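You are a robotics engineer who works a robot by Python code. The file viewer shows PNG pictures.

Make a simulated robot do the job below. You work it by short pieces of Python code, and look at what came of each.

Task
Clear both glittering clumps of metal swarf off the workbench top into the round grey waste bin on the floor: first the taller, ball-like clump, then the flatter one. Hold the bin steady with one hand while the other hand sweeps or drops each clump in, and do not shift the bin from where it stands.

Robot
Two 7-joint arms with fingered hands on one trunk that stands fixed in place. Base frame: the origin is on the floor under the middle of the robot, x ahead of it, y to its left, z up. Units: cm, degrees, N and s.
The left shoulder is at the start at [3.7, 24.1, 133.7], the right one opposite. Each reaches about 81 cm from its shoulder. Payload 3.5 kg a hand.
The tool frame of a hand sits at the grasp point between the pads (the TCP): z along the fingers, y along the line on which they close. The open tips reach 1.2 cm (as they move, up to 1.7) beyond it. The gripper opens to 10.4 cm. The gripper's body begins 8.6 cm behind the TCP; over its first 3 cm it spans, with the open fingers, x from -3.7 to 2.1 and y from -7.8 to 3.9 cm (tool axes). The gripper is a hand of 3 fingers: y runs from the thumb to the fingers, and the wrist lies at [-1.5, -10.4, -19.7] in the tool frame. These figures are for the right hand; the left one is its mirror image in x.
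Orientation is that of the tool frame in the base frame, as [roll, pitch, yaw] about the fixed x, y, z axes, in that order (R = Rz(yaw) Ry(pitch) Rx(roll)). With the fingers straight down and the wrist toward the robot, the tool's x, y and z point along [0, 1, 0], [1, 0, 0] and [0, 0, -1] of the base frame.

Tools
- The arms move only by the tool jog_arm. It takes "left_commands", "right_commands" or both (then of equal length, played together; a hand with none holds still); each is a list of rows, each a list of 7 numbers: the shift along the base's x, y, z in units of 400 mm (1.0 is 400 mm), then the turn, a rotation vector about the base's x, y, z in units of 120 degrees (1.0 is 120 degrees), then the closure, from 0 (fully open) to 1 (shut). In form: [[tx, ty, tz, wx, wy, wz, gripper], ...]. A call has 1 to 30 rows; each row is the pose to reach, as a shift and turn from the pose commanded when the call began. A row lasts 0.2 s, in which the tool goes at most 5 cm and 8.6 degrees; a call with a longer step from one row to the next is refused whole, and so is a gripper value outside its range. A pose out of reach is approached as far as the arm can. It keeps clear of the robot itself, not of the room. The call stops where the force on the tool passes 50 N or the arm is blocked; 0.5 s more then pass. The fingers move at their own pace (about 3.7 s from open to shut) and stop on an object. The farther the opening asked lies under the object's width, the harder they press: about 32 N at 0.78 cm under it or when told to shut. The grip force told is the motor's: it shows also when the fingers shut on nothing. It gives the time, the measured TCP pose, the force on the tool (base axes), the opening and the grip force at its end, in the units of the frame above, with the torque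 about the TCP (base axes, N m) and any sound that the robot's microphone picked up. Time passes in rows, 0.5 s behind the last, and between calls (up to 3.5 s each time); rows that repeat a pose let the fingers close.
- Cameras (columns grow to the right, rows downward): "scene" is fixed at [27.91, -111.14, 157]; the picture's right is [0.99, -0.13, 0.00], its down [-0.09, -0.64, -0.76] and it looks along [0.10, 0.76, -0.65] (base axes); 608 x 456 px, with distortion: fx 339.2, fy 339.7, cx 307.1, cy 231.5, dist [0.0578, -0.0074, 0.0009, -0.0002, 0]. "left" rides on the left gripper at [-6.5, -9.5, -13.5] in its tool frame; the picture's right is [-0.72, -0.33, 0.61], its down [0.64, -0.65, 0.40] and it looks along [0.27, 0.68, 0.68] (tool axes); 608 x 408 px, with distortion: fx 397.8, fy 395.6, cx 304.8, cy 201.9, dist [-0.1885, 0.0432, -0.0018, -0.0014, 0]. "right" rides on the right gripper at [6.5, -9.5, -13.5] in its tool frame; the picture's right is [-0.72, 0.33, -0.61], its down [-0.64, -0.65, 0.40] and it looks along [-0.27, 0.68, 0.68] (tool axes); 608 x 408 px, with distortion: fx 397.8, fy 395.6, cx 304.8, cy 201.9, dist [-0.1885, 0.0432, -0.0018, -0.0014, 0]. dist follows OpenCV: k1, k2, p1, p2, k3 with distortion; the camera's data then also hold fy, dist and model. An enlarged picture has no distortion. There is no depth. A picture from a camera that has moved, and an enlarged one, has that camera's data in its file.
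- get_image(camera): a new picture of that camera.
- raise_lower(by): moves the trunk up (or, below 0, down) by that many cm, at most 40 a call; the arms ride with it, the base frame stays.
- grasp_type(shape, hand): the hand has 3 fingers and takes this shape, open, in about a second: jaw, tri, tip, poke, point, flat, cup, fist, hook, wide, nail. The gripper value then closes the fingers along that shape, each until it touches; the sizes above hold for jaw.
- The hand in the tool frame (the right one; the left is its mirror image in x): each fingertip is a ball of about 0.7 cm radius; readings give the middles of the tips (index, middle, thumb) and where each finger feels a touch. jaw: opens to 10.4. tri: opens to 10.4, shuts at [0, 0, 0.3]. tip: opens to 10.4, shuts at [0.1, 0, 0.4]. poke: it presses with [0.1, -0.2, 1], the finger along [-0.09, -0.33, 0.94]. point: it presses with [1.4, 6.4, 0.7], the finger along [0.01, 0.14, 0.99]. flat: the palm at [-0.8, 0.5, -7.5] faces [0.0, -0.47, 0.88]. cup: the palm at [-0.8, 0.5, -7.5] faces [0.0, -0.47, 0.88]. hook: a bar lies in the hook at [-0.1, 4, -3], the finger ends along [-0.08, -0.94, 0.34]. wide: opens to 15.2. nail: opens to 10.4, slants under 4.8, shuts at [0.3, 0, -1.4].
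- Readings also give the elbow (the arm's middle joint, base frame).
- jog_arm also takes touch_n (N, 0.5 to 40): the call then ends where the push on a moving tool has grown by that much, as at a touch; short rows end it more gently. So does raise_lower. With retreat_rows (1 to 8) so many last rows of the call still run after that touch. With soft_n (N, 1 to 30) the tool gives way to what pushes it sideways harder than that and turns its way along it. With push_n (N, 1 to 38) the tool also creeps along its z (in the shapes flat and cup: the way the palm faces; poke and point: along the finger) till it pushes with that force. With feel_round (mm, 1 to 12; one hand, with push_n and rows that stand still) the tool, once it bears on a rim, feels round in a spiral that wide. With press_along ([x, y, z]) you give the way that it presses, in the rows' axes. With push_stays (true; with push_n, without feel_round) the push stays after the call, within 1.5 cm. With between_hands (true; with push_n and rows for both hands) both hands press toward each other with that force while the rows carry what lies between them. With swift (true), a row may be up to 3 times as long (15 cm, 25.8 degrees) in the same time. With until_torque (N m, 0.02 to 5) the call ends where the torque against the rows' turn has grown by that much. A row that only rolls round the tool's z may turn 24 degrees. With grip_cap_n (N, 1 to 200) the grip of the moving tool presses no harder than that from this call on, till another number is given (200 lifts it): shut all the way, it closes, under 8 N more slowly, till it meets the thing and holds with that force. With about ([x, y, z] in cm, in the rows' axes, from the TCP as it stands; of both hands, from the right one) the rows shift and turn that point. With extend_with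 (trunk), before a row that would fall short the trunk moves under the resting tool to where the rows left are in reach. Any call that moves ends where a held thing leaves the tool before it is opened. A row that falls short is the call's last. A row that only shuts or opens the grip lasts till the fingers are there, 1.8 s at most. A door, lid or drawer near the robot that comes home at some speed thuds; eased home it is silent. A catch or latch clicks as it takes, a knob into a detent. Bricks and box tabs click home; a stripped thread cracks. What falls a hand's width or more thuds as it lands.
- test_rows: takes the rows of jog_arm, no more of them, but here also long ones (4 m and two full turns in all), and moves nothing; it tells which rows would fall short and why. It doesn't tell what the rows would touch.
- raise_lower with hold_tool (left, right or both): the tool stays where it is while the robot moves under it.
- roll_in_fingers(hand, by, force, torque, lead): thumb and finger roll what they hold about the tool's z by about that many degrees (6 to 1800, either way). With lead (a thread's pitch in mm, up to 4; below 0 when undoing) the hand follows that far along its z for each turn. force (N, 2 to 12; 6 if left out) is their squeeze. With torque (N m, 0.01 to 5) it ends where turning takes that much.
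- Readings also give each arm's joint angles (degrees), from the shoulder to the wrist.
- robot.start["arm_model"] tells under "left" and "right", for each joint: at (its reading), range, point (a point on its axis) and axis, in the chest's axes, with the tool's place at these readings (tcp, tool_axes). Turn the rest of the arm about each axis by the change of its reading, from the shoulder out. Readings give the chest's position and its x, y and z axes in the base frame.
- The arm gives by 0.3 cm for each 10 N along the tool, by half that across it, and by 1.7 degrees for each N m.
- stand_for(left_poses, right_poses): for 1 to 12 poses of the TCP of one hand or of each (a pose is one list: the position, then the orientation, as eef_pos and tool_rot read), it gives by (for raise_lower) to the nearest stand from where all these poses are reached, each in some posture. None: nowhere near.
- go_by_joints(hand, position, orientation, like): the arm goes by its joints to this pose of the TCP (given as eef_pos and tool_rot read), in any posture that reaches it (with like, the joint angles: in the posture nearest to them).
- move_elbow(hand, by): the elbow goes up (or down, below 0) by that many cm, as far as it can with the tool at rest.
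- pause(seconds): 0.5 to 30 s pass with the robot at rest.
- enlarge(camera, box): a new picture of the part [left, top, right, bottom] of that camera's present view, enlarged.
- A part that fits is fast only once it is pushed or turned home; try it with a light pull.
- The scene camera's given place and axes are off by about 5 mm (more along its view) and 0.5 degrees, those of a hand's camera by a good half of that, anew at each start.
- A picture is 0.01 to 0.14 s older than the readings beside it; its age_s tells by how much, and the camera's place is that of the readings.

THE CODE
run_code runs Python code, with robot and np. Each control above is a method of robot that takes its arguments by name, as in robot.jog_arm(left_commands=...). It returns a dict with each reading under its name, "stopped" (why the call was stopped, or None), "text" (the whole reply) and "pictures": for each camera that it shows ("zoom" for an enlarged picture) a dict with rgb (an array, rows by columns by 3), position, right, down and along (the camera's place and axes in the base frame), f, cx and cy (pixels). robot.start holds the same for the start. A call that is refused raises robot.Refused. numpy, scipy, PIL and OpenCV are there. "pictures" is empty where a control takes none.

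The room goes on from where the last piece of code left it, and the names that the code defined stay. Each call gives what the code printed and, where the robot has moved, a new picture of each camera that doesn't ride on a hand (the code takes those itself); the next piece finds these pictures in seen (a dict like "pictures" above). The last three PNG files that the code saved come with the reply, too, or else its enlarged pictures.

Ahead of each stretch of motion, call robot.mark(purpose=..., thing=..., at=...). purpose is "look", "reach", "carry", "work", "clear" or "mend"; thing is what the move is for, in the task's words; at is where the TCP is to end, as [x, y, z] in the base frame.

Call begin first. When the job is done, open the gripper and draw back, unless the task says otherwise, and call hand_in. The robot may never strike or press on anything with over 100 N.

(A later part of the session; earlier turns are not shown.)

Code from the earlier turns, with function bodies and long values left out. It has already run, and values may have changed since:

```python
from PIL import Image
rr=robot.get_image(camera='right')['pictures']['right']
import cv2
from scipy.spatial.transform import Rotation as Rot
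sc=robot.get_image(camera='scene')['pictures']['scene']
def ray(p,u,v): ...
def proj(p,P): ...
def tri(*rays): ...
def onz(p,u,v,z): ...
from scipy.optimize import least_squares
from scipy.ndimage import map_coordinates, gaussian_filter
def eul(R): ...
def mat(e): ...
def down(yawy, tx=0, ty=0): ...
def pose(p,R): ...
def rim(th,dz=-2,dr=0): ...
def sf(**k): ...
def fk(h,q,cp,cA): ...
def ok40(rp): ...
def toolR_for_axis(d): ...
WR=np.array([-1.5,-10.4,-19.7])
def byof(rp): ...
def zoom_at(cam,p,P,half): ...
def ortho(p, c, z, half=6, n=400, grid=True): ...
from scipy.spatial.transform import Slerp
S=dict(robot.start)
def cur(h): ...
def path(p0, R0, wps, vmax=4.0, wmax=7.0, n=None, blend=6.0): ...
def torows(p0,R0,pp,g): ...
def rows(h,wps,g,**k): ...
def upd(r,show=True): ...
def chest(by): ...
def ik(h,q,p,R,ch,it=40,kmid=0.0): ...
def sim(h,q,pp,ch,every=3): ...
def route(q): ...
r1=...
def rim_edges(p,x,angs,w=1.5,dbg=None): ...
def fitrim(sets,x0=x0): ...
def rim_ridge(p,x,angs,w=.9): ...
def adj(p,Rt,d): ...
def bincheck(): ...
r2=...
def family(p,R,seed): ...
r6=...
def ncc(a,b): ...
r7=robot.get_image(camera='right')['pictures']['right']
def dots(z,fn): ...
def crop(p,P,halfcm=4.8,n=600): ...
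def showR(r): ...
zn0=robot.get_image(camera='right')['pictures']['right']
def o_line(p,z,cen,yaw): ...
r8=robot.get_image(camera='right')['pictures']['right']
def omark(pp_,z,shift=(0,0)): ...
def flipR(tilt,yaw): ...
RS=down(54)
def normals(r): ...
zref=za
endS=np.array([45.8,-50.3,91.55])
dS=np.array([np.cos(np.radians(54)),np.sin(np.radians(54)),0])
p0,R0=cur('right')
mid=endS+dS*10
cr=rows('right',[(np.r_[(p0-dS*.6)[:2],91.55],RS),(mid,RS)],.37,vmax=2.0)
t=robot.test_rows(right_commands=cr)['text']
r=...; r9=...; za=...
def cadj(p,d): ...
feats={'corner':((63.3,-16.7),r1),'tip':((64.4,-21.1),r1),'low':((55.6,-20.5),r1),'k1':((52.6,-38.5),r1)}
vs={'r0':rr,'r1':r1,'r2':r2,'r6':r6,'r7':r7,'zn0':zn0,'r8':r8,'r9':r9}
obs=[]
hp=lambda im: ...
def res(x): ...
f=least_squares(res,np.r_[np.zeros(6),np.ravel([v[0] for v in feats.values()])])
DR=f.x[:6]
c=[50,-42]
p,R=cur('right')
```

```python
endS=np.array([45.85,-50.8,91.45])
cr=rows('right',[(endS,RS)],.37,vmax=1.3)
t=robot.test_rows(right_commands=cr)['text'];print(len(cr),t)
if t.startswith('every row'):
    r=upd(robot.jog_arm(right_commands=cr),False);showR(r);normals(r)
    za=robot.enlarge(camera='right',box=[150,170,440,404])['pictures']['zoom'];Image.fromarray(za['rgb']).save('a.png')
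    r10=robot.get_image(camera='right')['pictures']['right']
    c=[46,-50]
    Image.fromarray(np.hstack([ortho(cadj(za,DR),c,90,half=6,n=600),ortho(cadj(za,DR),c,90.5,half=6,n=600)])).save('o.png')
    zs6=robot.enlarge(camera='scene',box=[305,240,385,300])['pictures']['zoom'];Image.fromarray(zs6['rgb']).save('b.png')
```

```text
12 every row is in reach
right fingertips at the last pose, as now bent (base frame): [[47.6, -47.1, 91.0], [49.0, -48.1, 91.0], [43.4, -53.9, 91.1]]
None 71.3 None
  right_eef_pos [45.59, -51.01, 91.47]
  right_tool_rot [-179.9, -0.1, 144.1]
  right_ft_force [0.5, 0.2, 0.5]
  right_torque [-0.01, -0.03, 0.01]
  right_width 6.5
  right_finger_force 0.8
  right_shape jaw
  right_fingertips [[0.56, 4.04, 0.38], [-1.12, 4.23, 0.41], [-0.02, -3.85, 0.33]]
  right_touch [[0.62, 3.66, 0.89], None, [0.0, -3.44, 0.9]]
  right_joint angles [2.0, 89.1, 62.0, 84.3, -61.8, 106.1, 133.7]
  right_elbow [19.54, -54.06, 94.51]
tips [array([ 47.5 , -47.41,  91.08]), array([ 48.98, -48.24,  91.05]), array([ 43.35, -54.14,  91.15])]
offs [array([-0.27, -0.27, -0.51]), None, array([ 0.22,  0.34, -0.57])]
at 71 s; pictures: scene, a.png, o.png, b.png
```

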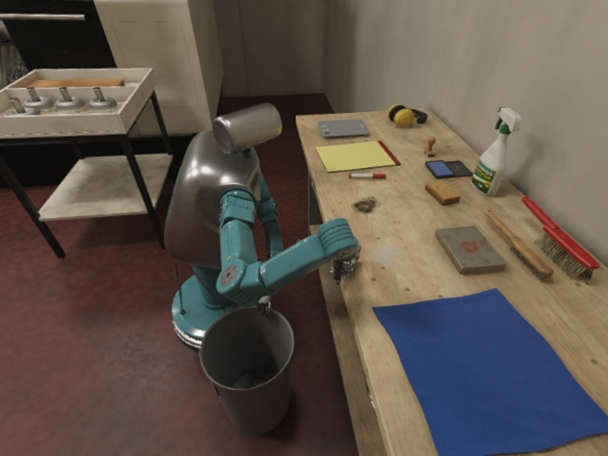

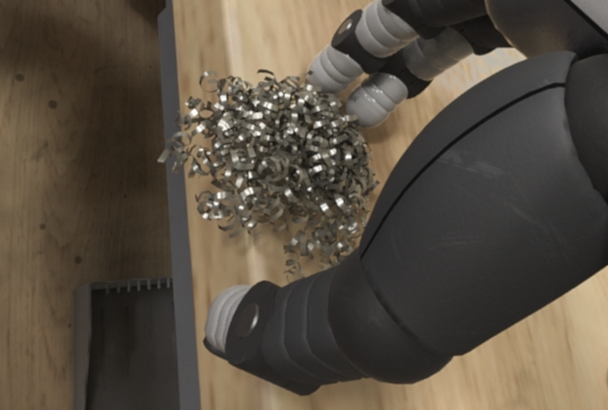

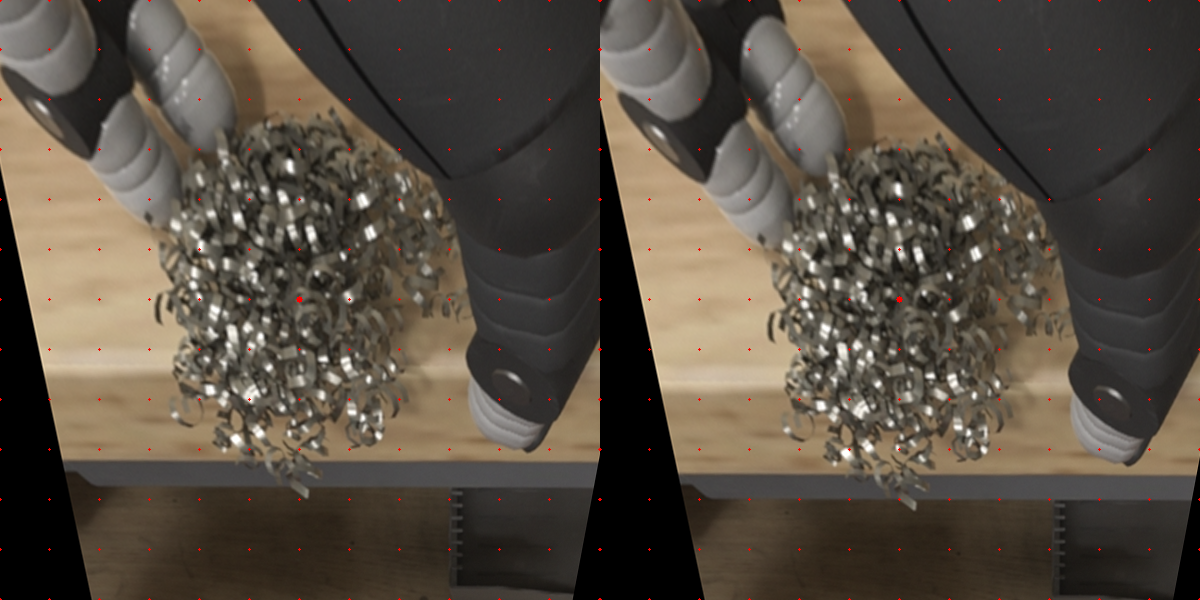

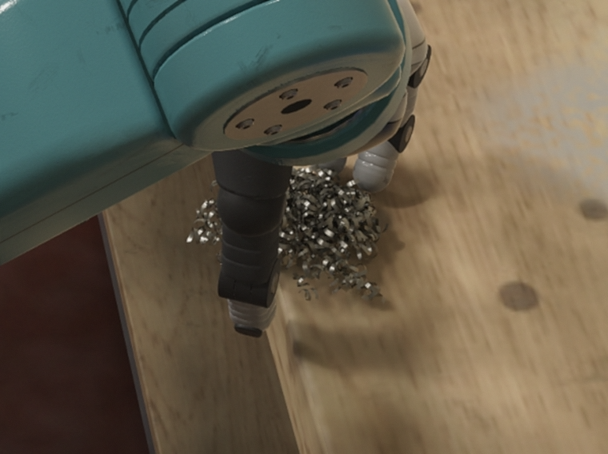

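```python
zprev=za
robot.mark(purpose='reach',thing='flatter clump of swarf',at=[42.6,-50.7,90.7])
r=upd(robot.jog_arm(right_commands=[[0,0,0,0,0,0,.29]]),False);showR(r)
za=robot.enlarge(camera='right',box=[150,170,440,404])['pictures']['zoom'];Image.fromarray(np.hstack([zprev['rgb'],za['rgb']])).save('a.png')
p0,R0=cur('right');Rfl=flipR(17,6)
sl=Slerp([0,1],Rot.from_matrix([R0,Rfl]));Ri=lambda f:sl(f).as_matrix()
pre=np.array([38.0,-51.2,90.7])
pp=path(p0,R0,[(p0+[0,0,4.5],Ri(.03)),([39,-53,96.5],Ri(.42)),(pre,Rfl)],wmax=7.2,vmax=2.5,blend=3);print(len(pp))
gg=np.interp(np.arange(len(pp)),[0,4,14],[.29,.29,.68])
chn=(S['chest position'],S['chest axes'])
sim('right',S['right_joint angles'],pp,chn,3)
cc=np.array([45.65,-50.7])
for (p,R),g_ in zip(pp,gg):
    h_=(10.4*(1-g_)+1.45)/2;o=[]
    for v in([.6,h_,.4],[-1.1,h_,.4],[0,-h_,.3]):
        T=p+R@np.array(v);rr_=np.linalg.norm(T[:2]-cc);rs=np.linspace(0,4.3,30);hs=np.minimum(2.6,(4.3-rs)*.82)
        o.append(min(np.hypot(rr_-rs,T[2]-90-hs).min(),np.hypot(max(44.5-T[0],0),max(T[2]-90,0)))-.75)
    print(round(min(o),1),end=' ')
cr=torows(p0,R0,pp,gg);print(robot.test_rows(right_commands=cr)['text'])
```

```text
None 72.1 None
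  right_eef_pos [45.61, -51.01, 91.44]
  right_tool_rot [-179.8, -0.2, 144.1]
  right_ft_force [0.3, -0.6, -0.2]
  right_mean force [-0.05, -0.24, 0.52]
  right_torque [0.0, 0.0, 0.0]
  right_width 7.3
  right_finger_force 0.1
  right_shape jaw
  right_fingertips [[0.64, 4.4, 0.39], [-1.04, 4.37, 0.44], [0.02, -4.37, 0.26]]
  right_joint angles [1.9, 89.1, 62.0, 84.3, -61.8, 106.1, 133.7]
  right_elbow [19.54, -54.06, 94.51]
26
0 [ 46. -51.  92.] q [  2.  90.  62.  84. -62. 107. 133.] err 0.0 elb [ 20. -54.  95.] wr [ 41. -60. 112.]
3 [ 45. -51.  96.] q [  5.  94.  65.  83. -63. 111. 129.] err 0.0 elb [ 20. -54.  97.] wr [ 40. -58. 116.]
6 [ 43. -52.  96.] q [-13.  88.  92.  96. -70. 115. 118.] err 0.0 elb [ 19. -54.  94.] wr [ 35. -55. 117.]
9 [ 40. -53.  96.] q [-25.  82. 110. 108. -73. 115. 103.] err 0.0 elb [ 15. -54.  93.] wr [ 30. -52. 116.]
12 [ 39. -53.  96.] q [-22.  73. 110. 119. -75. 111.  85.] err 0.0 elb [ 12. -54.  89.] wr [ 26. -50. 114.]
15 [ 39. -52.  95.] q [-18.  62. 108. 130. -79. 104.  65.] err 0.0 elb [  9. -52.  85.] wr [ 22. -49. 109.]
18 [ 38. -52.  93.] q [-13.  50. 103. 136. -82.  97.  39.] err 0.0 elb [  6. -49.  80.] wr [ 19. -48. 104.]
21 [ 38. -52.  92.] q [ -6.  38.  98. 137. -82.  91.  10.] err 0.0 elb [  6. -45.  74.] wr [ 17. -50.  99.]
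24 [ 38. -51.  91.] q [ -0.  31.  95. 134. -80.  90. -16.] err 0.0 elb [  7. -42.  71.] wr [ 16. -52.  95.]
25 [ 38. -51.  91.] q [  0.  30.  95. 134. -80.  90. -18.] err 0.0 elb [  7. -42.  71.] wr [ 16. -52.  95.]
0.4 1.4 2.6 2.9 2.5 2.2 2.1 2.1 2.4 2.8 3.3 3.6 3.5 3.3 3.0 2.7 2.4 2.1 1.7 1.5 1.5 1.5 1.6 1.9 1.9 2.0 every row is in reach
right fingertips at the last pose, as now bent (base frame): [[39.7, -51.4, 86.5], [39.5, -49.7, 86.5], [37.0, -51.1, 94.9]]
at 72 s; pictures: scene, a.png
```

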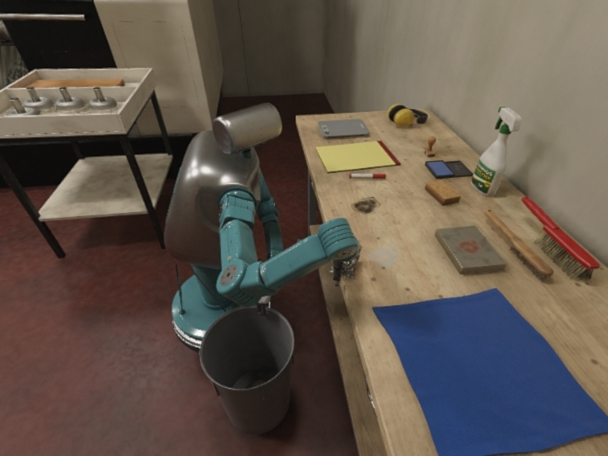

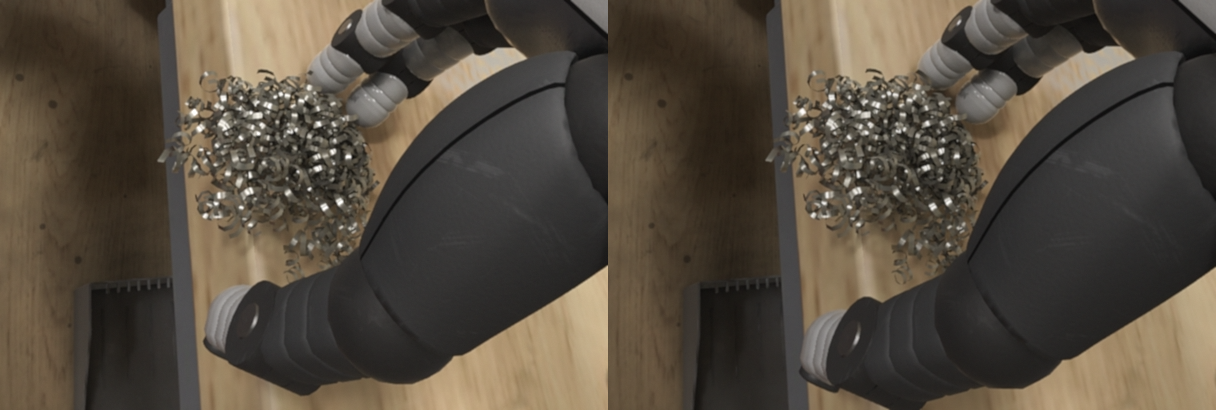

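```python
pre=np.array([37.5,-51.3,90.7])
pp=path(p0,R0,[(p0+[0,0,6],Ri(.04)),([37.5,-53,98],Ri(.42)),(pre,Rfl)],wmax=7.2,vmax=2.5,blend=3);print(len(pp))
gg=np.interp(np.arange(len(pp)),[0,4,14],[.29,.29,.68])
cr=torows(p0,R0,pp,gg);t=robot.test_rows(right_commands=cr)['text'];print(t)
if t.startswith('every row'):
    r=upd(robot.jog_arm(right_commands=cr,grip_cap_n=8));normals(r)
    r11=robot.get_image(camera='right')['pictures']['right'];Image.fromarray(r11['rgb']).resize((1216,816),Image.LANCZOS).save('r.png')
    zs7=robot.enlarge(camera='scene',box=[285,240,365,300])['pictures']['zoom'];Image.fromarray(zs7['rgb']).save('b.png')
```

```text
26
right hand would fall short: row 24, 25, 26 (row 24: joint 1, 2 at its end (1 is at the shoulder); short by 0.6 cm and 5.0 degrees; another posture of the arm reaches the last pose; with extend_with the robot looks for a place from which the rows are in reach)
right fingertips at the last pose, as now bent (base frame): [[39.2, -51.5, 86.5], [39.0, -49.8, 86.5], [36.5, -51.2, 94.9]]
at 72 s; pictures: scene
```

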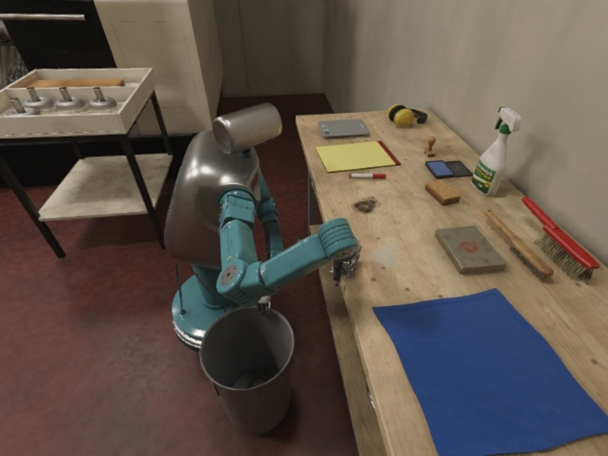

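```python
def clear(pp,gg):
    out=[]
    for (p,R),g_ in zip(pp,gg):
        h_=(10.4*(1-g_)+1.45)/2;o=[]
        for v in([.6,h_,.4],[-1.1,h_,.4],[0,-h_,.3]):
            T=p+R@np.array(v);rr_=np.linalg.norm(T[:2]-cc);rs=np.linspace(0,4.3,30);hs=np.minimum(2.6,(4.3-rs)*.82)
            o.append(min(np.hypot(rr_-rs,T[2]-90-hs).min(),np.hypot(max(44.5-T[0],0),max(T[2]-90,0)))-.75)
        out.append(min(o))
    return np.array(out)
def mk(lift,mx,mz,fr):
    pp=path(p0,R0,[(p0+[0,0,lift],Ri(.03)),([mx,-53,mz],Ri(fr)),(pre,Rfl)],wmax=7.2,vmax=2.5,blend=3)
    gg=np.interp(np.arange(len(pp)),[0,4,14],[.29,.29,.68]);return pp,gg
for lift in(4.5,5,5.5):
    for mx,mz,fr in((38,95.5,.42),(38,96.5,.42),(38,97.3,.42),(38,96.5,.55),(38,97.5,.55),(37,96,.45)):
        pp,gg=mk(lift,mx,mz,fr);print(lift,mx,mz,fr,round(clear(pp,gg)[3:].min(),1),robot.test_rows(right_commands=torows(p0,R0,pp,gg))['text'][:70].split('\n')[0])
```

```text
4.5 38 95.5 0.42 1.8 every row is in reach
4.5 38 96.5 0.42 2.1 every row is in reach
4.5 38 97.3 0.42 2.1 every row is in reach
4.5 38 96.5 0.55 2.0 every row is in reach
4.5 38 97.5 0.55 2.1 every row is in reach
4.5 37 96 0.45 2.0 every row is in reach
5 38 95.5 0.42 2.0 every row is in reach
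5 38 96.5 0.42 2.1 every row is in reach
5 38 97.3 0.42 2.1 right hand would fall short: row 24, 25, 26 (row 24: joint 1, 2 at its
5 38 96.5 0.55 2.1 every row is in reach
5 38 97.5 0.55 2.1 every row is in reach
5 37 96 0.45 2.3 every row is in reach
5.5 38 95.5 0.42 2.0 every row is in reach
5.5 38 96.5 0.42 2.1 every row is in reach
5.5 38 97.3 0.42 2.1 right hand would fall short: row 24, 25, 26 (row 24: joint 1, 2 at its
5.5 38 96.5 0.55 2.1 every row is in reach
5.5 38 97.5 0.55 2.1 every row is in reach
5.5 37 96 0.45 2.3 every row is in reach
at 72 s; pictures: scene
```

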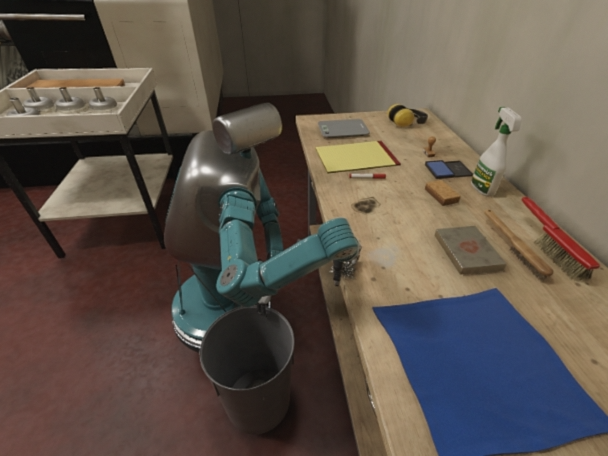

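```python
pp,gg=mk(5,37,96,.48)
cr=torows(p0,R0,pp,gg);t=robot.test_rows(right_commands=cr)['text'];print(t)
if t.startswith('every row'):
    r=upd(robot.jog_arm(right_commands=cr,grip_cap_n=8));normals(r)
    r11=robot.get_image(camera='right')['pictures']['right'];Image.fromarray(r11['rgb']).resize((1216,816),Image.LANCZOS).save('r.png')
    zs7=robot.enlarge(camera='scene',box=[285,240,365,300])['pictures']['zoom'];Image.fromarray(zs7['rgb']).save('b.png')
```

```text
every row is in reach
right fingertips at the last pose, as now bent (base frame): [[39.2, -51.5, 86.5], [39.0, -49.8, 86.5], [36.5, -51.2, 94.9]]
time_s: 77.8
left_eef_pos: [21.97, -23.5, 42.42]
left_tool_rot: [176.0, -0.1, -25.1]
left_ft_force: [-0.6, -0.3, -0.4]
left_torque: [-0.02, -0.02, -0.01]
left_width: 0.41
left_finger_force: 12.3
left_shape: jaw
left_fingertips: [[-0.55, 1.28, 0.33], [1.14, 1.02, 0.47], [-0.02, -0.09, 0.17]]
left_touch: [[-0.73, 0.84, 0.29], [1.01, 0.61, 0.36], [0.05, 0.53, 0.08]]
left_joint angles: [43.2, -13.6, -88.4, 71.9, 40.9, -50.9, -36.8]
left_elbow: [26.46, 14.22, 65.97]
right_eef_pos: [37.27, -51.21, 90.61]
right_tool_rot: [-73.1, 0.0, -83.9]
right_ft_force: [-0.6, -0.5, -0.3]
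right_torque: [-0.01, -0.01, 0.01]
right_width: 3.39
right_finger_force: 0.1
right_shape: jaw
right_fingertips: [[0.61, 2.43, 0.38], [-1.04, 2.44, 0.43], [0.04, -2.54, 0.29]]
right_joint angles: [-2.5, 29.0, 95.3, 134.2, -78.8, 88.2, -18.9]
right_elbow: [5.61, -41.47, 71.14]
right joints allow a turn about the tool's z of: [250.0, -20.0]
trunk travel left (down, up): [-3.2, 72.2]
chest position: [15.43, -0.13, 94.06]
chest axes: [[0.9046, 0.0, -0.4262], [0.0, 1.0, 0.0], [0.4262, 0.0, 0.9046]]
tips [array([ 38.4, -51.7,  88.4]), array([ 38.27, -50.06,  88.4 ]), array([ 36.82, -51.3 ,  93.12])]
offs [None, None, None]
at 78 s; pictures: scene, r.png, b.png
```

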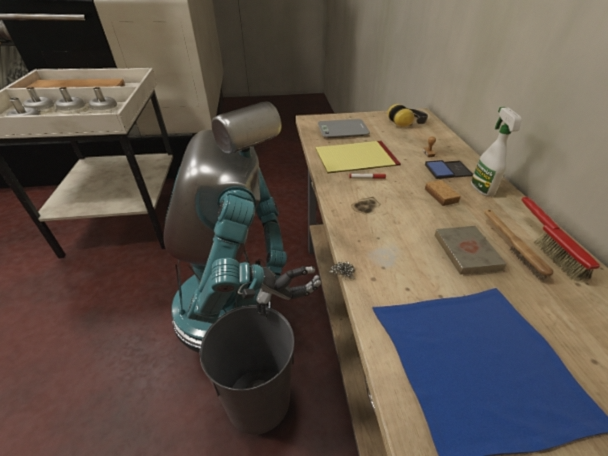

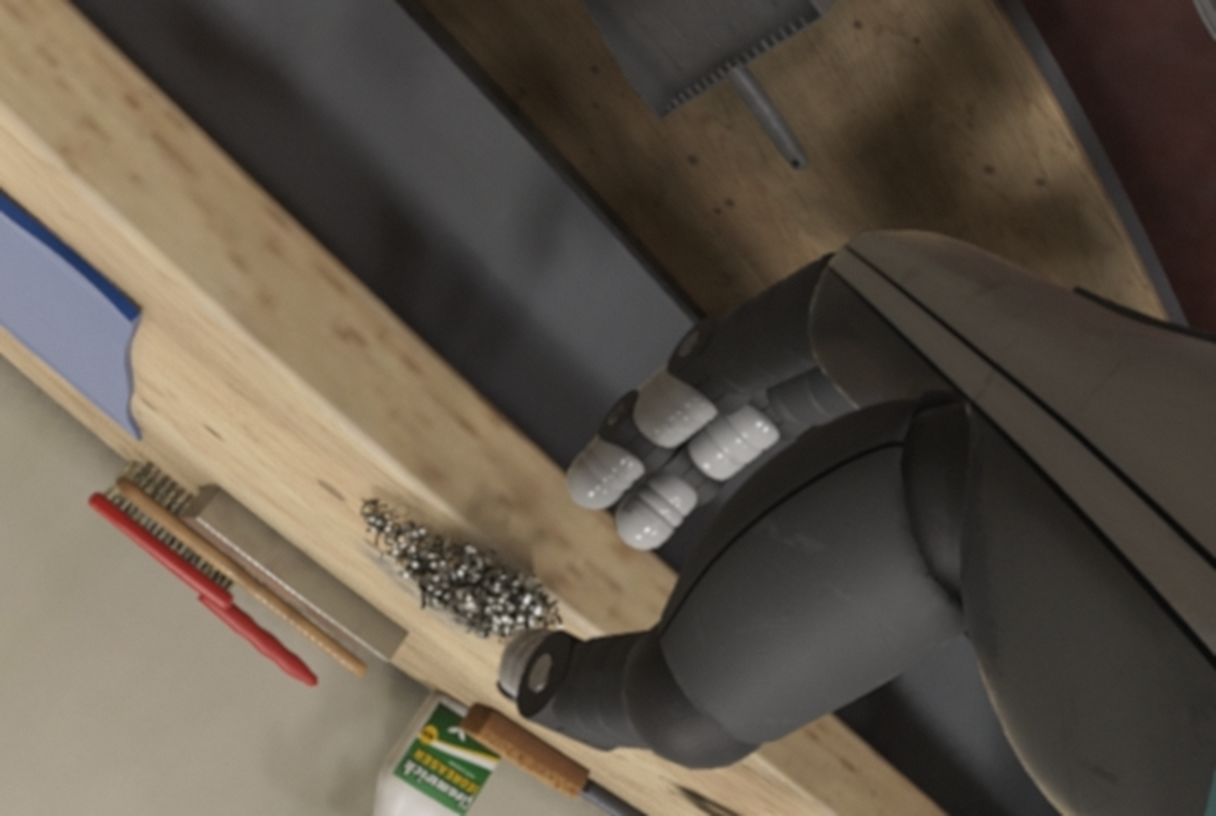

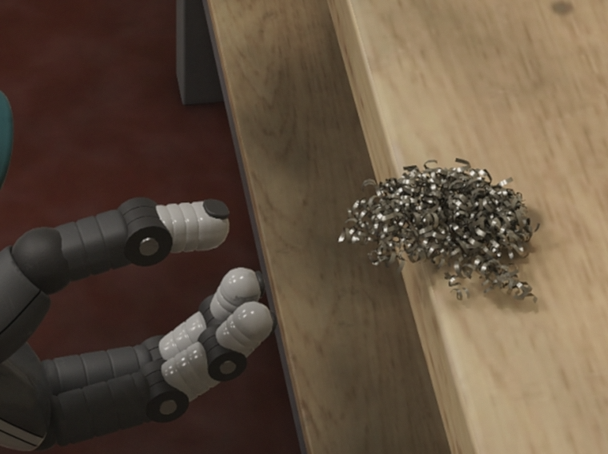

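```python
g6=np.array([42.25,-50.8,90.6])
r=upd(robot.jog_arm(right_commands=rows('right',[(g6,Rfl)],.68,n=7),touch_n=3),False);showR(r);normals(r)
def side(box=[285,240,365,300]):
    global za,zs7
    za=robot.enlarge(camera='right',box=[180,190,440,380])['pictures']['zoom']
    zs7=robot.enlarge(camera='scene',box=box)['pictures']['zoom']
    Image.fromarray(np.hstack([cv2.resize(za['rgb'][::-1,::-1],(674,454)),cv2.resize(zs7['rgb'],(608,454))])).save('a.png')
side([305,248,365,293])
```

```text
None 80.5 None
  right_eef_pos [42.48, -50.62, 90.64]
  right_tool_rot [-73.2, 0.1, -84.1]
  right_ft_force [0.0, 0.4, -0.6]
  right_torque [0.0, 0.01, -0.03]
  right_width 3.39
  right_finger_force 0.1
  right_shape jaw
  right_fingertips [[0.61, 2.43, 0.38], [-1.04, 2.44, 0.43], [0.04, -2.54, 0.29]]
  right_joint angles [-0.8, 33.2, 84.7, 135.0, -87.1, 81.8, -14.6]
  right_elbow [6.92, -43.06, 71.54]
tips [array([ 43.6 , -51.11,  88.42]), array([ 43.48, -49.47,  88.43]), array([ 42.03, -50.71,  93.16])]
offs [None, None, None]
at 81 s; pictures: scene, a.png
```

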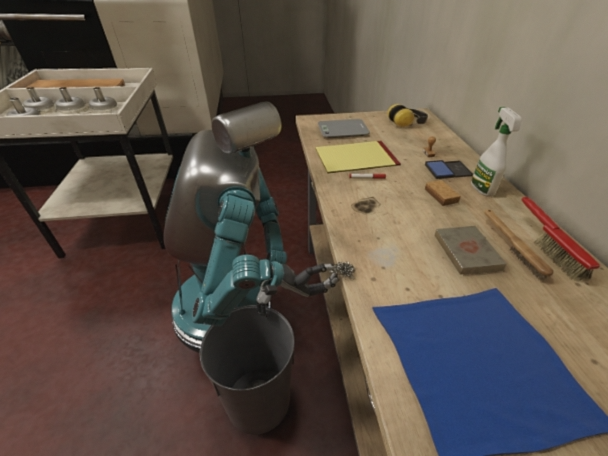

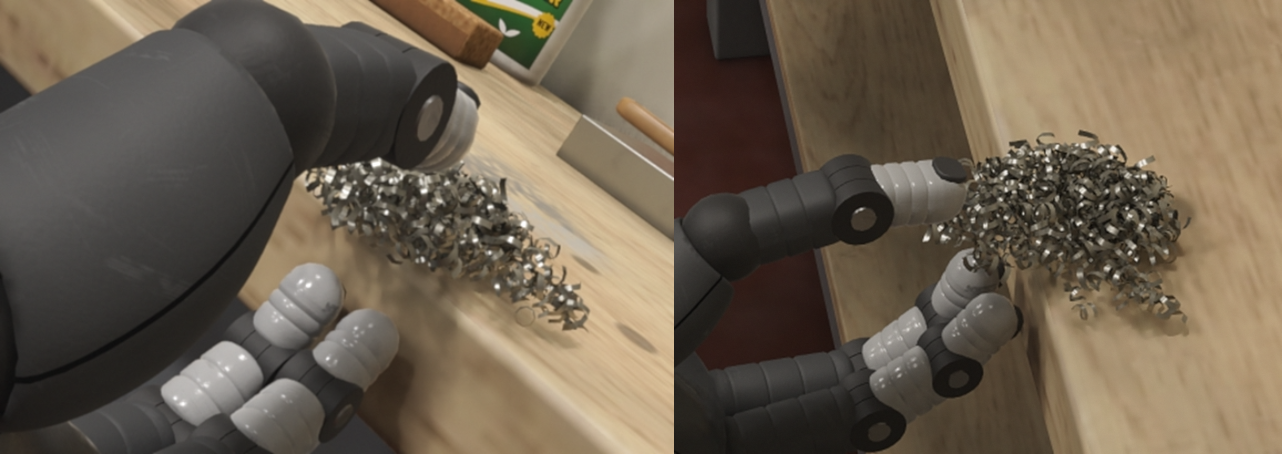

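```python
r=upd(robot.jog_arm(right_commands=[[x/40,0,0,0,0,0,1.] for x in(0,.08,.16,.22,.22,.22,.22)],grip_cap_n=8),False);showR(r);normals(r)
side([305,248,365,293])
```

```text
None 83.3 None
  right_eef_pos [42.71, -50.84, 90.64]
  right_tool_rot [-73.1, 0.0, -84.1]
  right_ft_force [-0.4, 0.2, -0.4]
  right_mean force [0.24, -0.12, 0.0]
  right_torque [-0.04, 0.0, 0.02]
  right_width 0.67
  right_finger_force 7.7
  right_shape jaw
  right_fingertips [[0.58, 0.94, 0.45], [-1.07, 1.04, 0.42], [0.02, -1.31, 0.31]]
  right_touch [[0.64, 0.53, 0.6], [-1.08, 0.49, 0.63], [0.05, -0.75, 0.5]]
  right_joint angles [-0.7, 33.5, 84.3, 134.9, -87.4, 81.5, -14.4]
  right_elbow [7.07, -42.72, 71.77]
tips [array([ 43.47, -51.34,  89.87]), array([ 43.3 , -49.7 ,  89.77]), array([ 42.63, -50.87,  91.98])]
offs [array([ 0.03, -0.06,  0.44]), array([0.04, 0.01, 0.59]), array([ 0.35,  0.01, -0.48])]
at 83 s; pictures: scene, a.png
```

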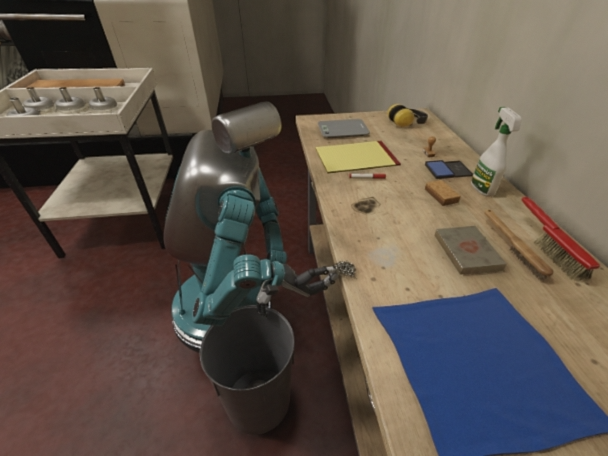

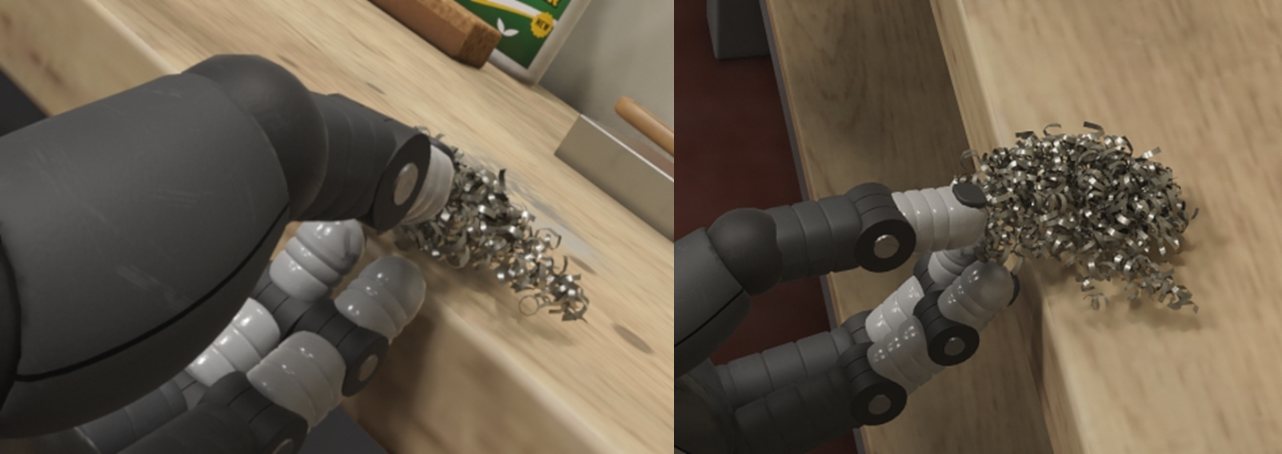

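```python
robot.mark(purpose='carry',thing='flatter clump of swarf',at=[17.,-44.,46.])
zprev=za
p0,R0=cur('right')
r=upd(robot.jog_arm(right_commands=rows('right',[(p0+[0,0,3],R0)],1.,n=5)),False);showR(r);normals(r)
side([305,240,365,285])
Image.fromarray(np.hstack([zprev['rgb'],za['rgb']])).save('b.png')
p0,R0=cur('right')
drop2=np.array([17.5,-44.5,47.0]);RD2=flipR(-55,40)
pp=path(p0,R0,[([33,-52.5,p0[2]],flipR(12,10)),([26,-52,70],flipR(-22,28)),(drop2,RD2)],vmax=3.5);print(len(pp))
sim('right',S['right_joint angles'],pp,chn,3)
cr=torows(p0,R0,pp,1.);print(robot.test_rows(right_commands=cr)['text'])
for p,R in pp[:10]:print((p+R@np.array([0,1.5,7.2])).round(1),end=' ')
print('\nclump centre',drop2+RD2@np.array([0,.3,3]),'cam',drop2+RD2@np.array([6.5,-9.5,-13.5]),'wrist',drop2+RD2@WR,'knuckle',drop2+RD2@np.array([0,4,-9]))
```

```text
None 84.6 None
  right_eef_pos [42.75, -50.72, 93.59]
  right_tool_rot [-73.1, 0.1, -84.1]
  right_ft_force [-0.5, -0.4, -0.1]
  right_torque [-0.01, -0.02, 0.01]
  right_width 0.67
  right_finger_force 8.2
  right_shape jaw
  right_fingertips [[0.58, 0.94, 0.45], [-1.07, 1.04, 0.42], [0.02, -1.31, 0.31]]
  right_touch [[0.54, 0.52, 0.59], [-1.14, 0.47, 0.6], [0.1, -0.83, 0.51]]
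  right_joint angles [-0.9, 39.4, 87.3, 133.9, -85.7, 83.0, -9.4]
  right_elbow [7.74, -45.47, 73.86]
tips [array([ 43.51, -51.22,  92.82]), array([ 43.34, -49.58,  92.72]), array([ 42.67, -50.75,  94.93])]
offs [array([0.01, 0.04, 0.44]), array([-0.  ,  0.07,  0.6 ]), array([ 0.34, -0.04, -0.4 ])]
21
0 [ 42. -51.  94.] q [ -1.  39.  90. 133. -84.  85. -10.] err 0.0 elb [  8. -45.  74.] wr [ 20. -52.  98.]
3 [ 35. -52.  93.] q [ -4.  37. 104. 127. -71.  99. -18.] err 0.0 elb [  6. -44.  74.] wr [ 13. -54.  99.]
6 [ 31. -52.  85.] q [ -8.  31. 104. 123. -72. 111. -33.] err 0.0 elb [  3. -42.  73.] wr [ 11. -56.  96.]
9 [ 28. -52.  76.] q [-13.  24.  96. 121. -83. 115. -51.] err 0.0 elb [  1. -39.  72.] wr [ 12. -57.  91.]
12 [ 25. -51.  67.] q [-17.  17.  86. 122. -99. 113. -67.] err 0.0 elb [ -1. -35.  72.] wr [ 13. -56.  85.]
15 [ 22. -48.  58.] q [ -20.    6.   74.  127. -118.  105.  -78.] err 0.0 elb [ -3. -30.  71.] wr [ 13. -51.  78.]
18 [ 18. -45.  49.] q [ -22.   -3.   59.  126. -140.   94.  -85.] err 0.0 elb [ -4. -25.  71.] wr [ 14. -47.  71.]
20 [ 18. -44.  47.] q [ -22.   -4.   55.  125. -147.   91.  -86.] err 0.0 elb [ -4. -24.  71.] wr [ 14. -45.  69.]
every row is in reach
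right fingertips at the last pose, as now bent (base frame): [[17.4, -45.3, 46.2], [16.3, -44.0, 46.1], [18.4, -43.7, 47.5]]
[ 49.3 -50.1  94.2] [ 47.5 -50.3  94.1] [ 44.6 -50.7  93.9] [ 41.8 -50.9  93. ] [ 39.8 -50.9  90.8] [ 38.5 -50.6  87.4] [ 37.4 -50.3  83.7] [ 36.3 -50.   80. ] [ 35.1 -49.8  76.3] [ 33.8 -49.5  72.7] 
clump centre [ 18.63 -43.55  44.37] cam [ 21.71 -49.45  63.51] wrist [ 14.41 -45.14  69.1 ] knuckle [ 11.04 -49.92  52.08]
at 85 s; pictures: scene, a.png, b.png
```

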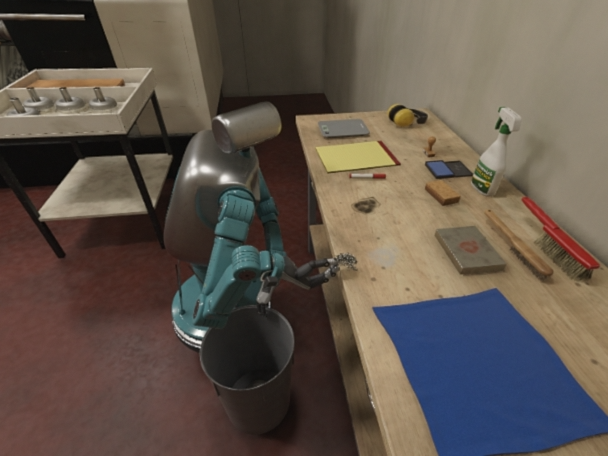

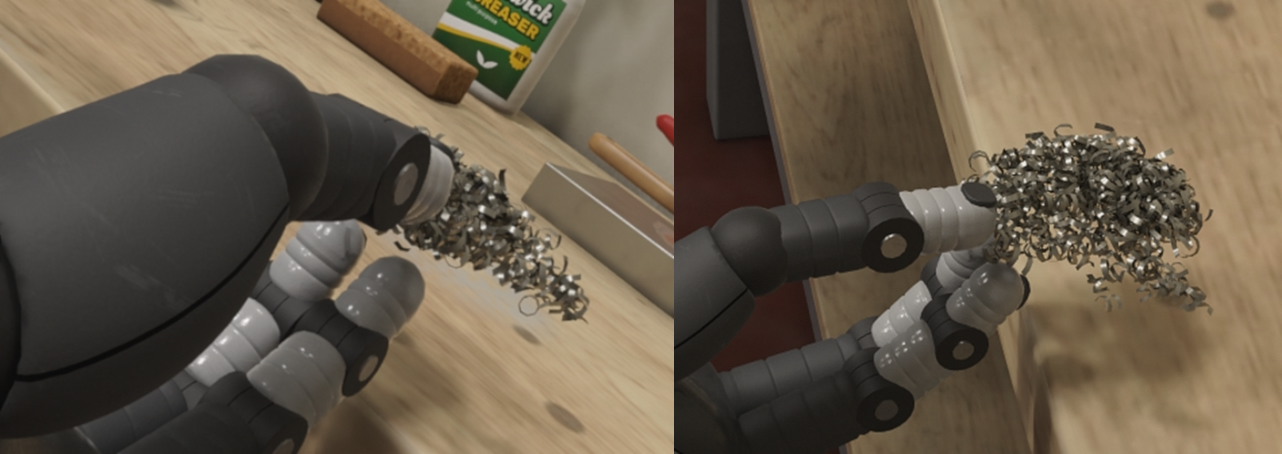

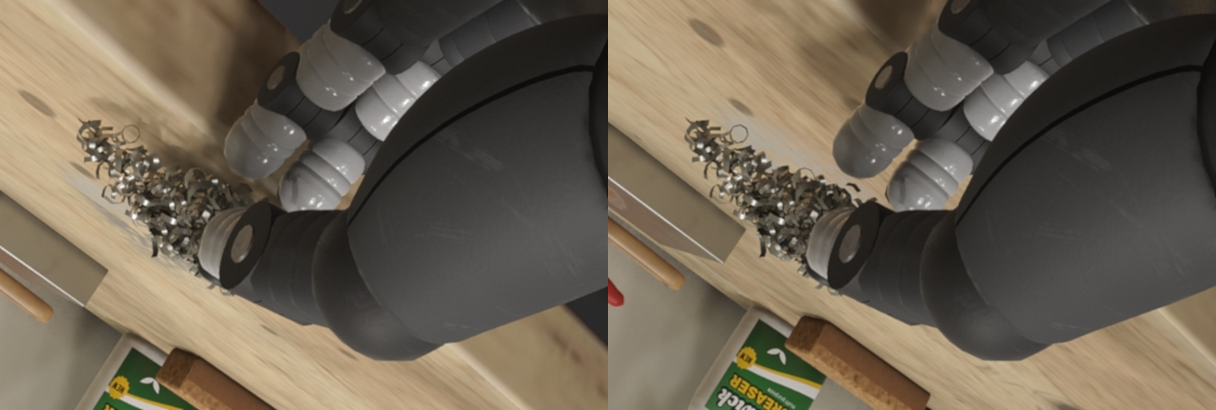

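```python
drop2=np.array([15.0,-45.0,47.0])
pp=path(p0,R0,[([33,-52,p0[2]],flipR(12,12)),([24,-50,72],flipR(-18,32)),(drop2,RD2)],vmax=3.5);print(len(pp))
sim('right',S['right_joint angles'],pp,chn,4)
cr=torows(p0,R0,pp,1.);t=robot.test_rows(right_commands=cr)['text'];print(t)
if t.startswith('every row'):
    robot.mark(purpose='carry',thing='flatter clump of swarf',at=[float(v) for v in drop2])
    r=upd(robot.jog_arm(right_commands=cr))
    r4=robot.get_image(camera='right')['pictures']['right'];l6=robot.get_image(camera='left')['pictures']['left']
    Image.fromarray(np.clip(np.hstack([l6['rgb'],r4['rgb']])*1.5,0,255).astype(np.uint8)).save('r.png')
    bincheck()
```

```text
21
0 [ 42. -51.  94.] q [ -1.  39.  90. 133. -83.  85. -10.] err 0.0 elb [  8. -45.  74.] wr [ 20. -52.  98.]
4 [ 32. -52.  91.] q [ -6.  36. 107. 124. -68. 105. -23.] err 0.0 elb [  5. -44.  74.] wr [ 11. -55.  98.]
8 [ 27. -51.  79.] q [-14.  25. 101. 121. -74. 115. -49.] err 0.0 elb [  0. -39.  73.] wr [ 10. -57.  92.]
12 [ 22. -49.  67.] q [-20.  13.  89. 123. -93. 114. -72.] err 0.0 elb [ -3. -34.  73.] wr [ 10. -55.  85.]
16 [ 18. -47.  55.] q [ -23.    0.   72.  127. -123.  102.  -87.] err 0.0 elb [ -4. -27.  72.] wr [ 11. -50.  76.]
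20 [ 15. -45.  47.] q [ -23.   -7.   60.  124. -145.   90.  -91.] err 0.0 elb [ -4. -23.  72.] wr [ 12. -46.  69.]
every row is in reach
right fingertips at the last pose, as now bent (base frame): [[14.9, -45.8, 46.2], [13.8, -44.5, 46.1], [15.9, -44.2, 47.5]]
time_s: 89.2
left_eef_pos: [21.97, -23.5, 42.39]
left_tool_rot: [176.0, -0.1, -25.1]
left_ft_force: [-0.5, 0.2, 0.4]
left_torque: [-0.01, -0.01, -0.01]
left_width: 0.54
left_finger_force: 12.1
left_shape: jaw
left_fingertips: [[-0.55, 1.28, 0.33], [1.14, 1.02, 0.47], [-0.06, -0.08, 0.05]]
left_touch: [[-0.74, 0.78, 0.27], [0.99, 0.63, 0.39], [0.11, 0.4, 0.12]]
left_joint angles: [43.4, -13.5, -88.6, 72.2, 40.8, -50.9, -36.5]
left_elbow: [26.17, 14.37, 65.88]
right_eef_pos: [15.0, -44.88, 46.98]
right_tool_rot: [-144.9, 0.1, -50.0]
right_ft_force: [0.3, 0.7, 0.4]
right_torque: [0.01, -0.01, -0.01]
right_width: 0.67
right_finger_force: 8.3
right_shape: jaw
right_fingertips: [[0.53, 0.96, 0.36], [-1.07, 1.04, 0.42], [0.02, -1.31, 0.31]]
right_touch: [[0.47, 0.47, 0.64], [-1.13, 0.46, 0.54], [-0.03, -0.85, 0.49]]
right_joint angles: [-44.5, 11.6, 41.7, 123.3, -135.3, 69.6, -67.1]
right_elbow: [-8.89, -32.13, 80.88]
right joints allow a turn about the tool's z of: [240.0, -180.0]
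trunk travel left (down, up): [-3.2, 72.2]
chest position: [15.5, -0.05, 93.97]
chest axes: [[0.904, 0.0, -0.4276], [0.0, 1.0, 0.0], [0.4276, 0.0, 0.904]]
at 89 s; pictures: scene, r.png, bin.png
```

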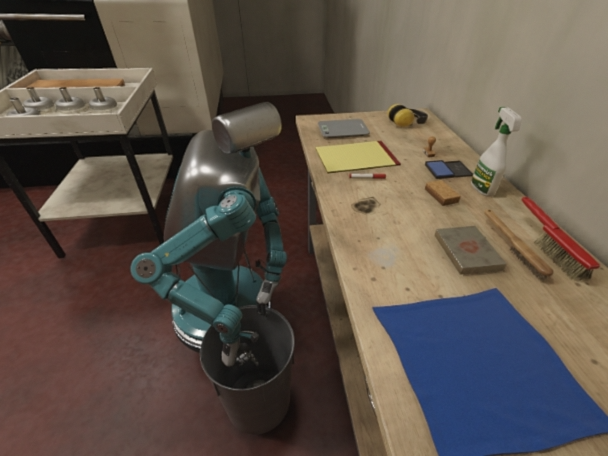

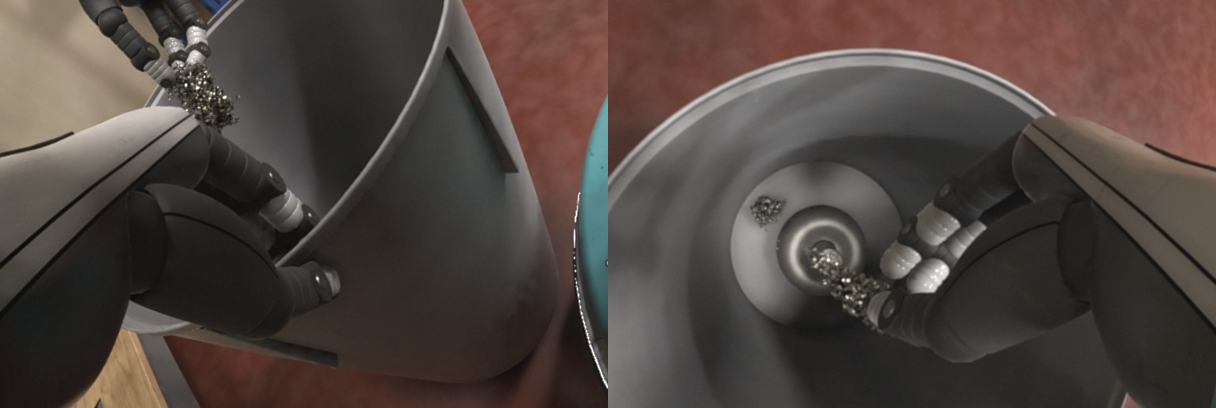

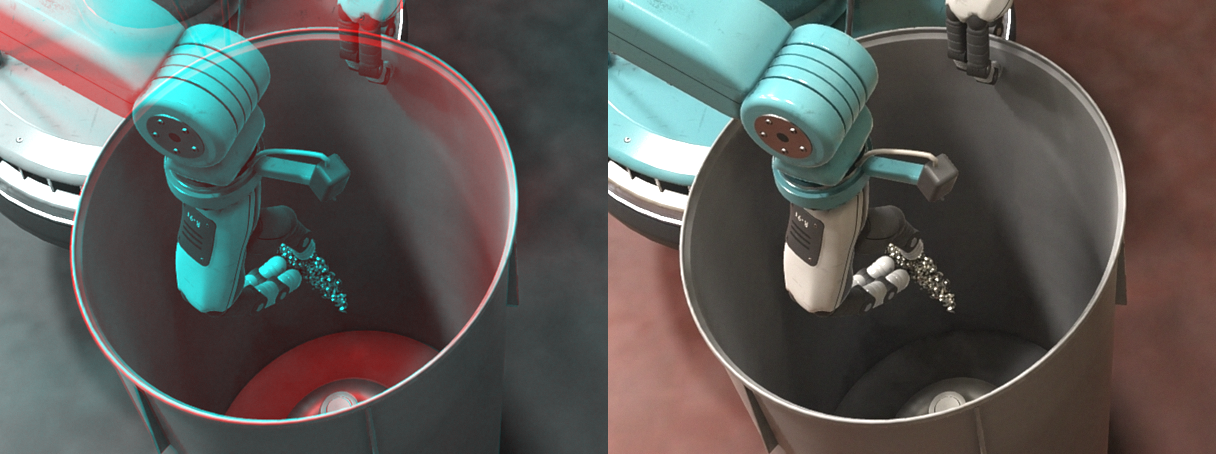

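```python
robot.mark(purpose='clear',thing='flatter clump of swarf',at=[float(v) for v in drop2])
r=upd(robot.jog_arm(right_commands=[[0,0,0,0,0,0,0.45]]),False);showR(r);print(r['left_finger_force'],r['left_touch'])
r5=robot.get_image(camera='right')['pictures']['right']
zq=robot.enlarge(camera='right',box=[70,145,360,340])['pictures']['zoom']
Image.fromarray(np.clip(np.hstack([r5['rgb'],cv2.resize(zq['rgb'],(608,408))])*1.5,0,255).astype(np.uint8)).save('r.png')
bincheck()
pl,Rl=cur('left')
for z in (52,55,58):
    print(z,robot.test_rows(left_commands=rows('left',[(pl+[.2,.3,5],Rl),(np.r_[pl[:2]+[2,1],z],Rl)],.5))['text'].split('\n')[0])
print(robot.test_rows(right_commands=rows('right',[([18,-52,62],RD2)],.3))['text'])
```

```text
None 91.0 thud
  right_eef_pos [15.03, -44.89, 47.01]
  right_tool_rot [-144.9, 0.1, -50.1]
  right_ft_force [-0.1, -0.6, 0.5]
  right_mean force [0.05, 0.02, 0.03]
  right_torque [0.0, 0.0, 0.0]
  right_width 5.55
  right_finger_force 0.0
  right_shape jaw
  right_fingertips [[0.64, 3.55, 0.43], [-1.12, 3.56, 0.4], [-0.08, -3.65, 0.31]]
  right_joint angles [-44.5, 11.6, 41.8, 123.4, -135.3, 69.7, -67.1]
  right_elbow [-8.89, -32.13, 80.88]
12.3 [[-0.78, 0.82, 0.32], [0.95, 0.61, 0.4], [0.11, 0.48, 0.08]]
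52 every row is in reach
55 every row is in reach
58 every row is in reach
every row is in reach
right fingertips at the last pose, as now bent (base frame): [[16.2, -54.3, 59.6], [15.2, -53.0, 59.7], [20.3, -50.1, 63.8]]
at 91 s; pictures: scene, r.png, bin.png
```

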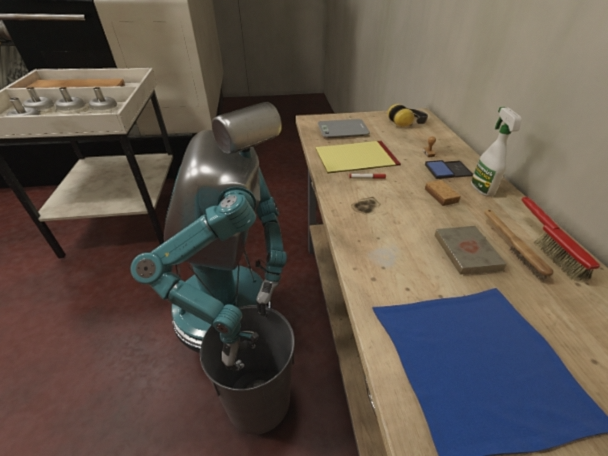

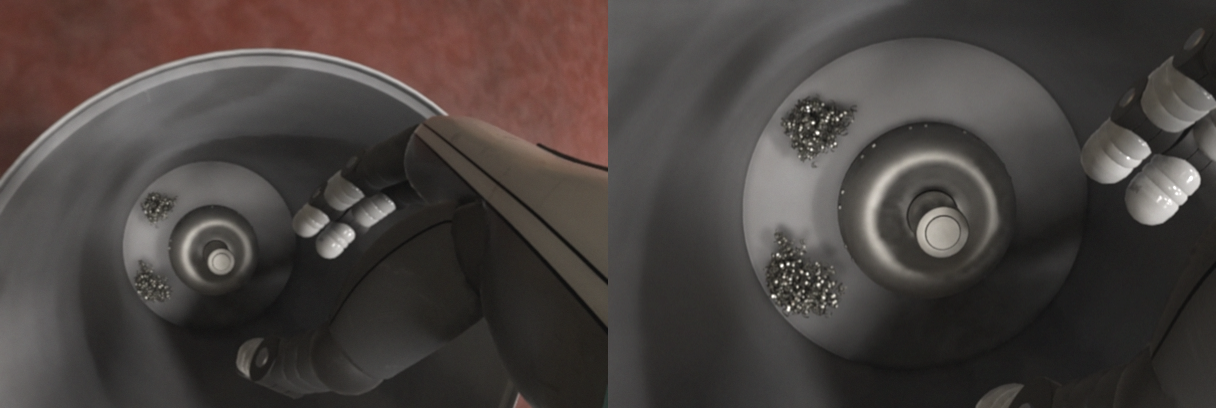

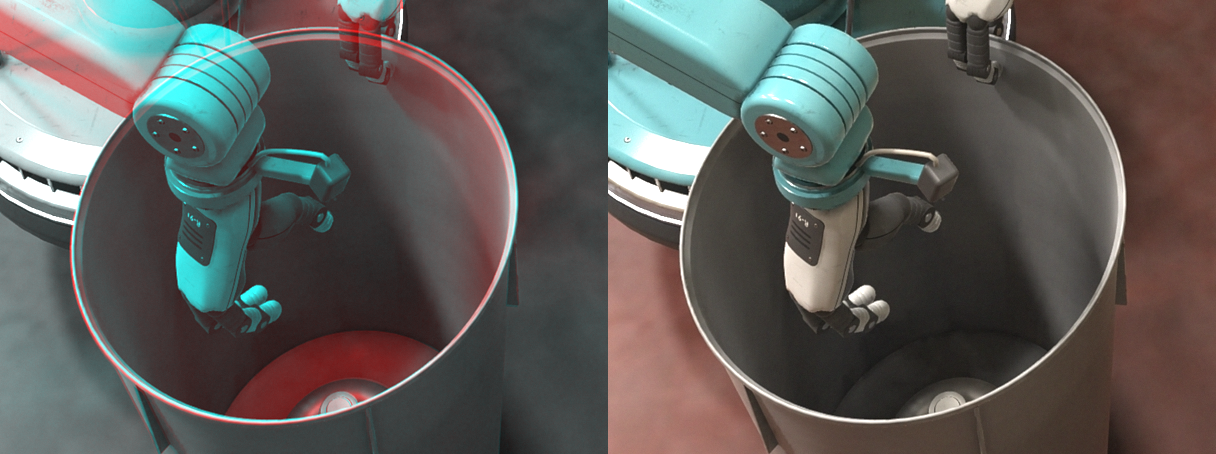

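```python
robot.mark(purpose='clear',thing='round grey waste bin',at=[22.0,-23.5,64.4])
r=upd(robot.jog_arm(left_commands=[[0,0,0,0,0,0,0.45]]),False);print(r['left_width'],r.get('left_touch'),r['left_fingertips'],r['left_ft_force'])
if not r.get('left_touch'):
    r=upd(robot.raise_lower(by=22))
    r12=robot.get_image(camera='right')['pictures']['right'];l7=robot.get_image(camera='left')['pictures']['left']
    Image.fromarray(np.clip(np.hstack([l7['rgb'],r12['rgb']])*1.5,0,255).astype(np.uint8)).save('r.png')
    bincheck()
    sE=robot.get_image(camera='scene')['pictures']['scene']
    Image.fromarray(cv2.resize(np.hstack([sc['rgb'][90:,290:],sE['rgb'][90:,290:]]),None,fx=2,fy=2,interpolation=cv2.INTER_CUBIC)).save('a.png')
```

```text
5.71 None [[-0.61, 3.54, 0.39], [1.06, 3.59, 0.41], [-0.07, -3.7, 0.28]] [-0.6, 0.6, -0.9]
time_s: 96.0
left_eef_pos: [21.96, -23.53, 64.39]
left_tool_rot: [176.1, -0.1, -25.1]
left_ft_force: [0.0, 0.6, -0.8]
left_torque: [-0.03, 0.01, 0.01]
left_width: 5.71
left_finger_force: 0.1
left_shape: jaw
left_fingertips: [[-0.61, 3.54, 0.39], [1.06, 3.59, 0.41], [-0.07, -3.7, 0.28]]
left_joint angles: [44.9, -16.5, -94.5, 59.0, 66.8, -42.7, -46.1]
left_elbow: [23.94, 12.61, 92.39]
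right_eef_pos: [14.93, -44.98, 69.13]
right_tool_rot: [-144.9, 0.1, -50.1]
right_ft_force: [-0.4, -0.4, -0.2]
right_torque: [0.0, -0.05, -0.03]
right_width: 5.57
right_finger_force: 0.1
right_shape: jaw
right_fingertips: [[0.64, 3.55, 0.43], [-1.12, 3.56, 0.4], [-0.08, -3.65, 0.31]]
right_joint angles: [-54.9, 31.9, 31.8, 123.1, -135.9, 71.3, -44.7]
right_elbow: [-13.71, -41.52, 102.57]
trunk travel left (down, up): [-25.2, 50.2]
chest position: [5.96, -0.01, 115.87]
chest axes: [[0.9856, 0.0, -0.1689], [0.0, 1.0, 0.0], [0.1689, 0.0, 0.9856]]
at 96 s; pictures: scene, r.png, bin.png, a.png
```

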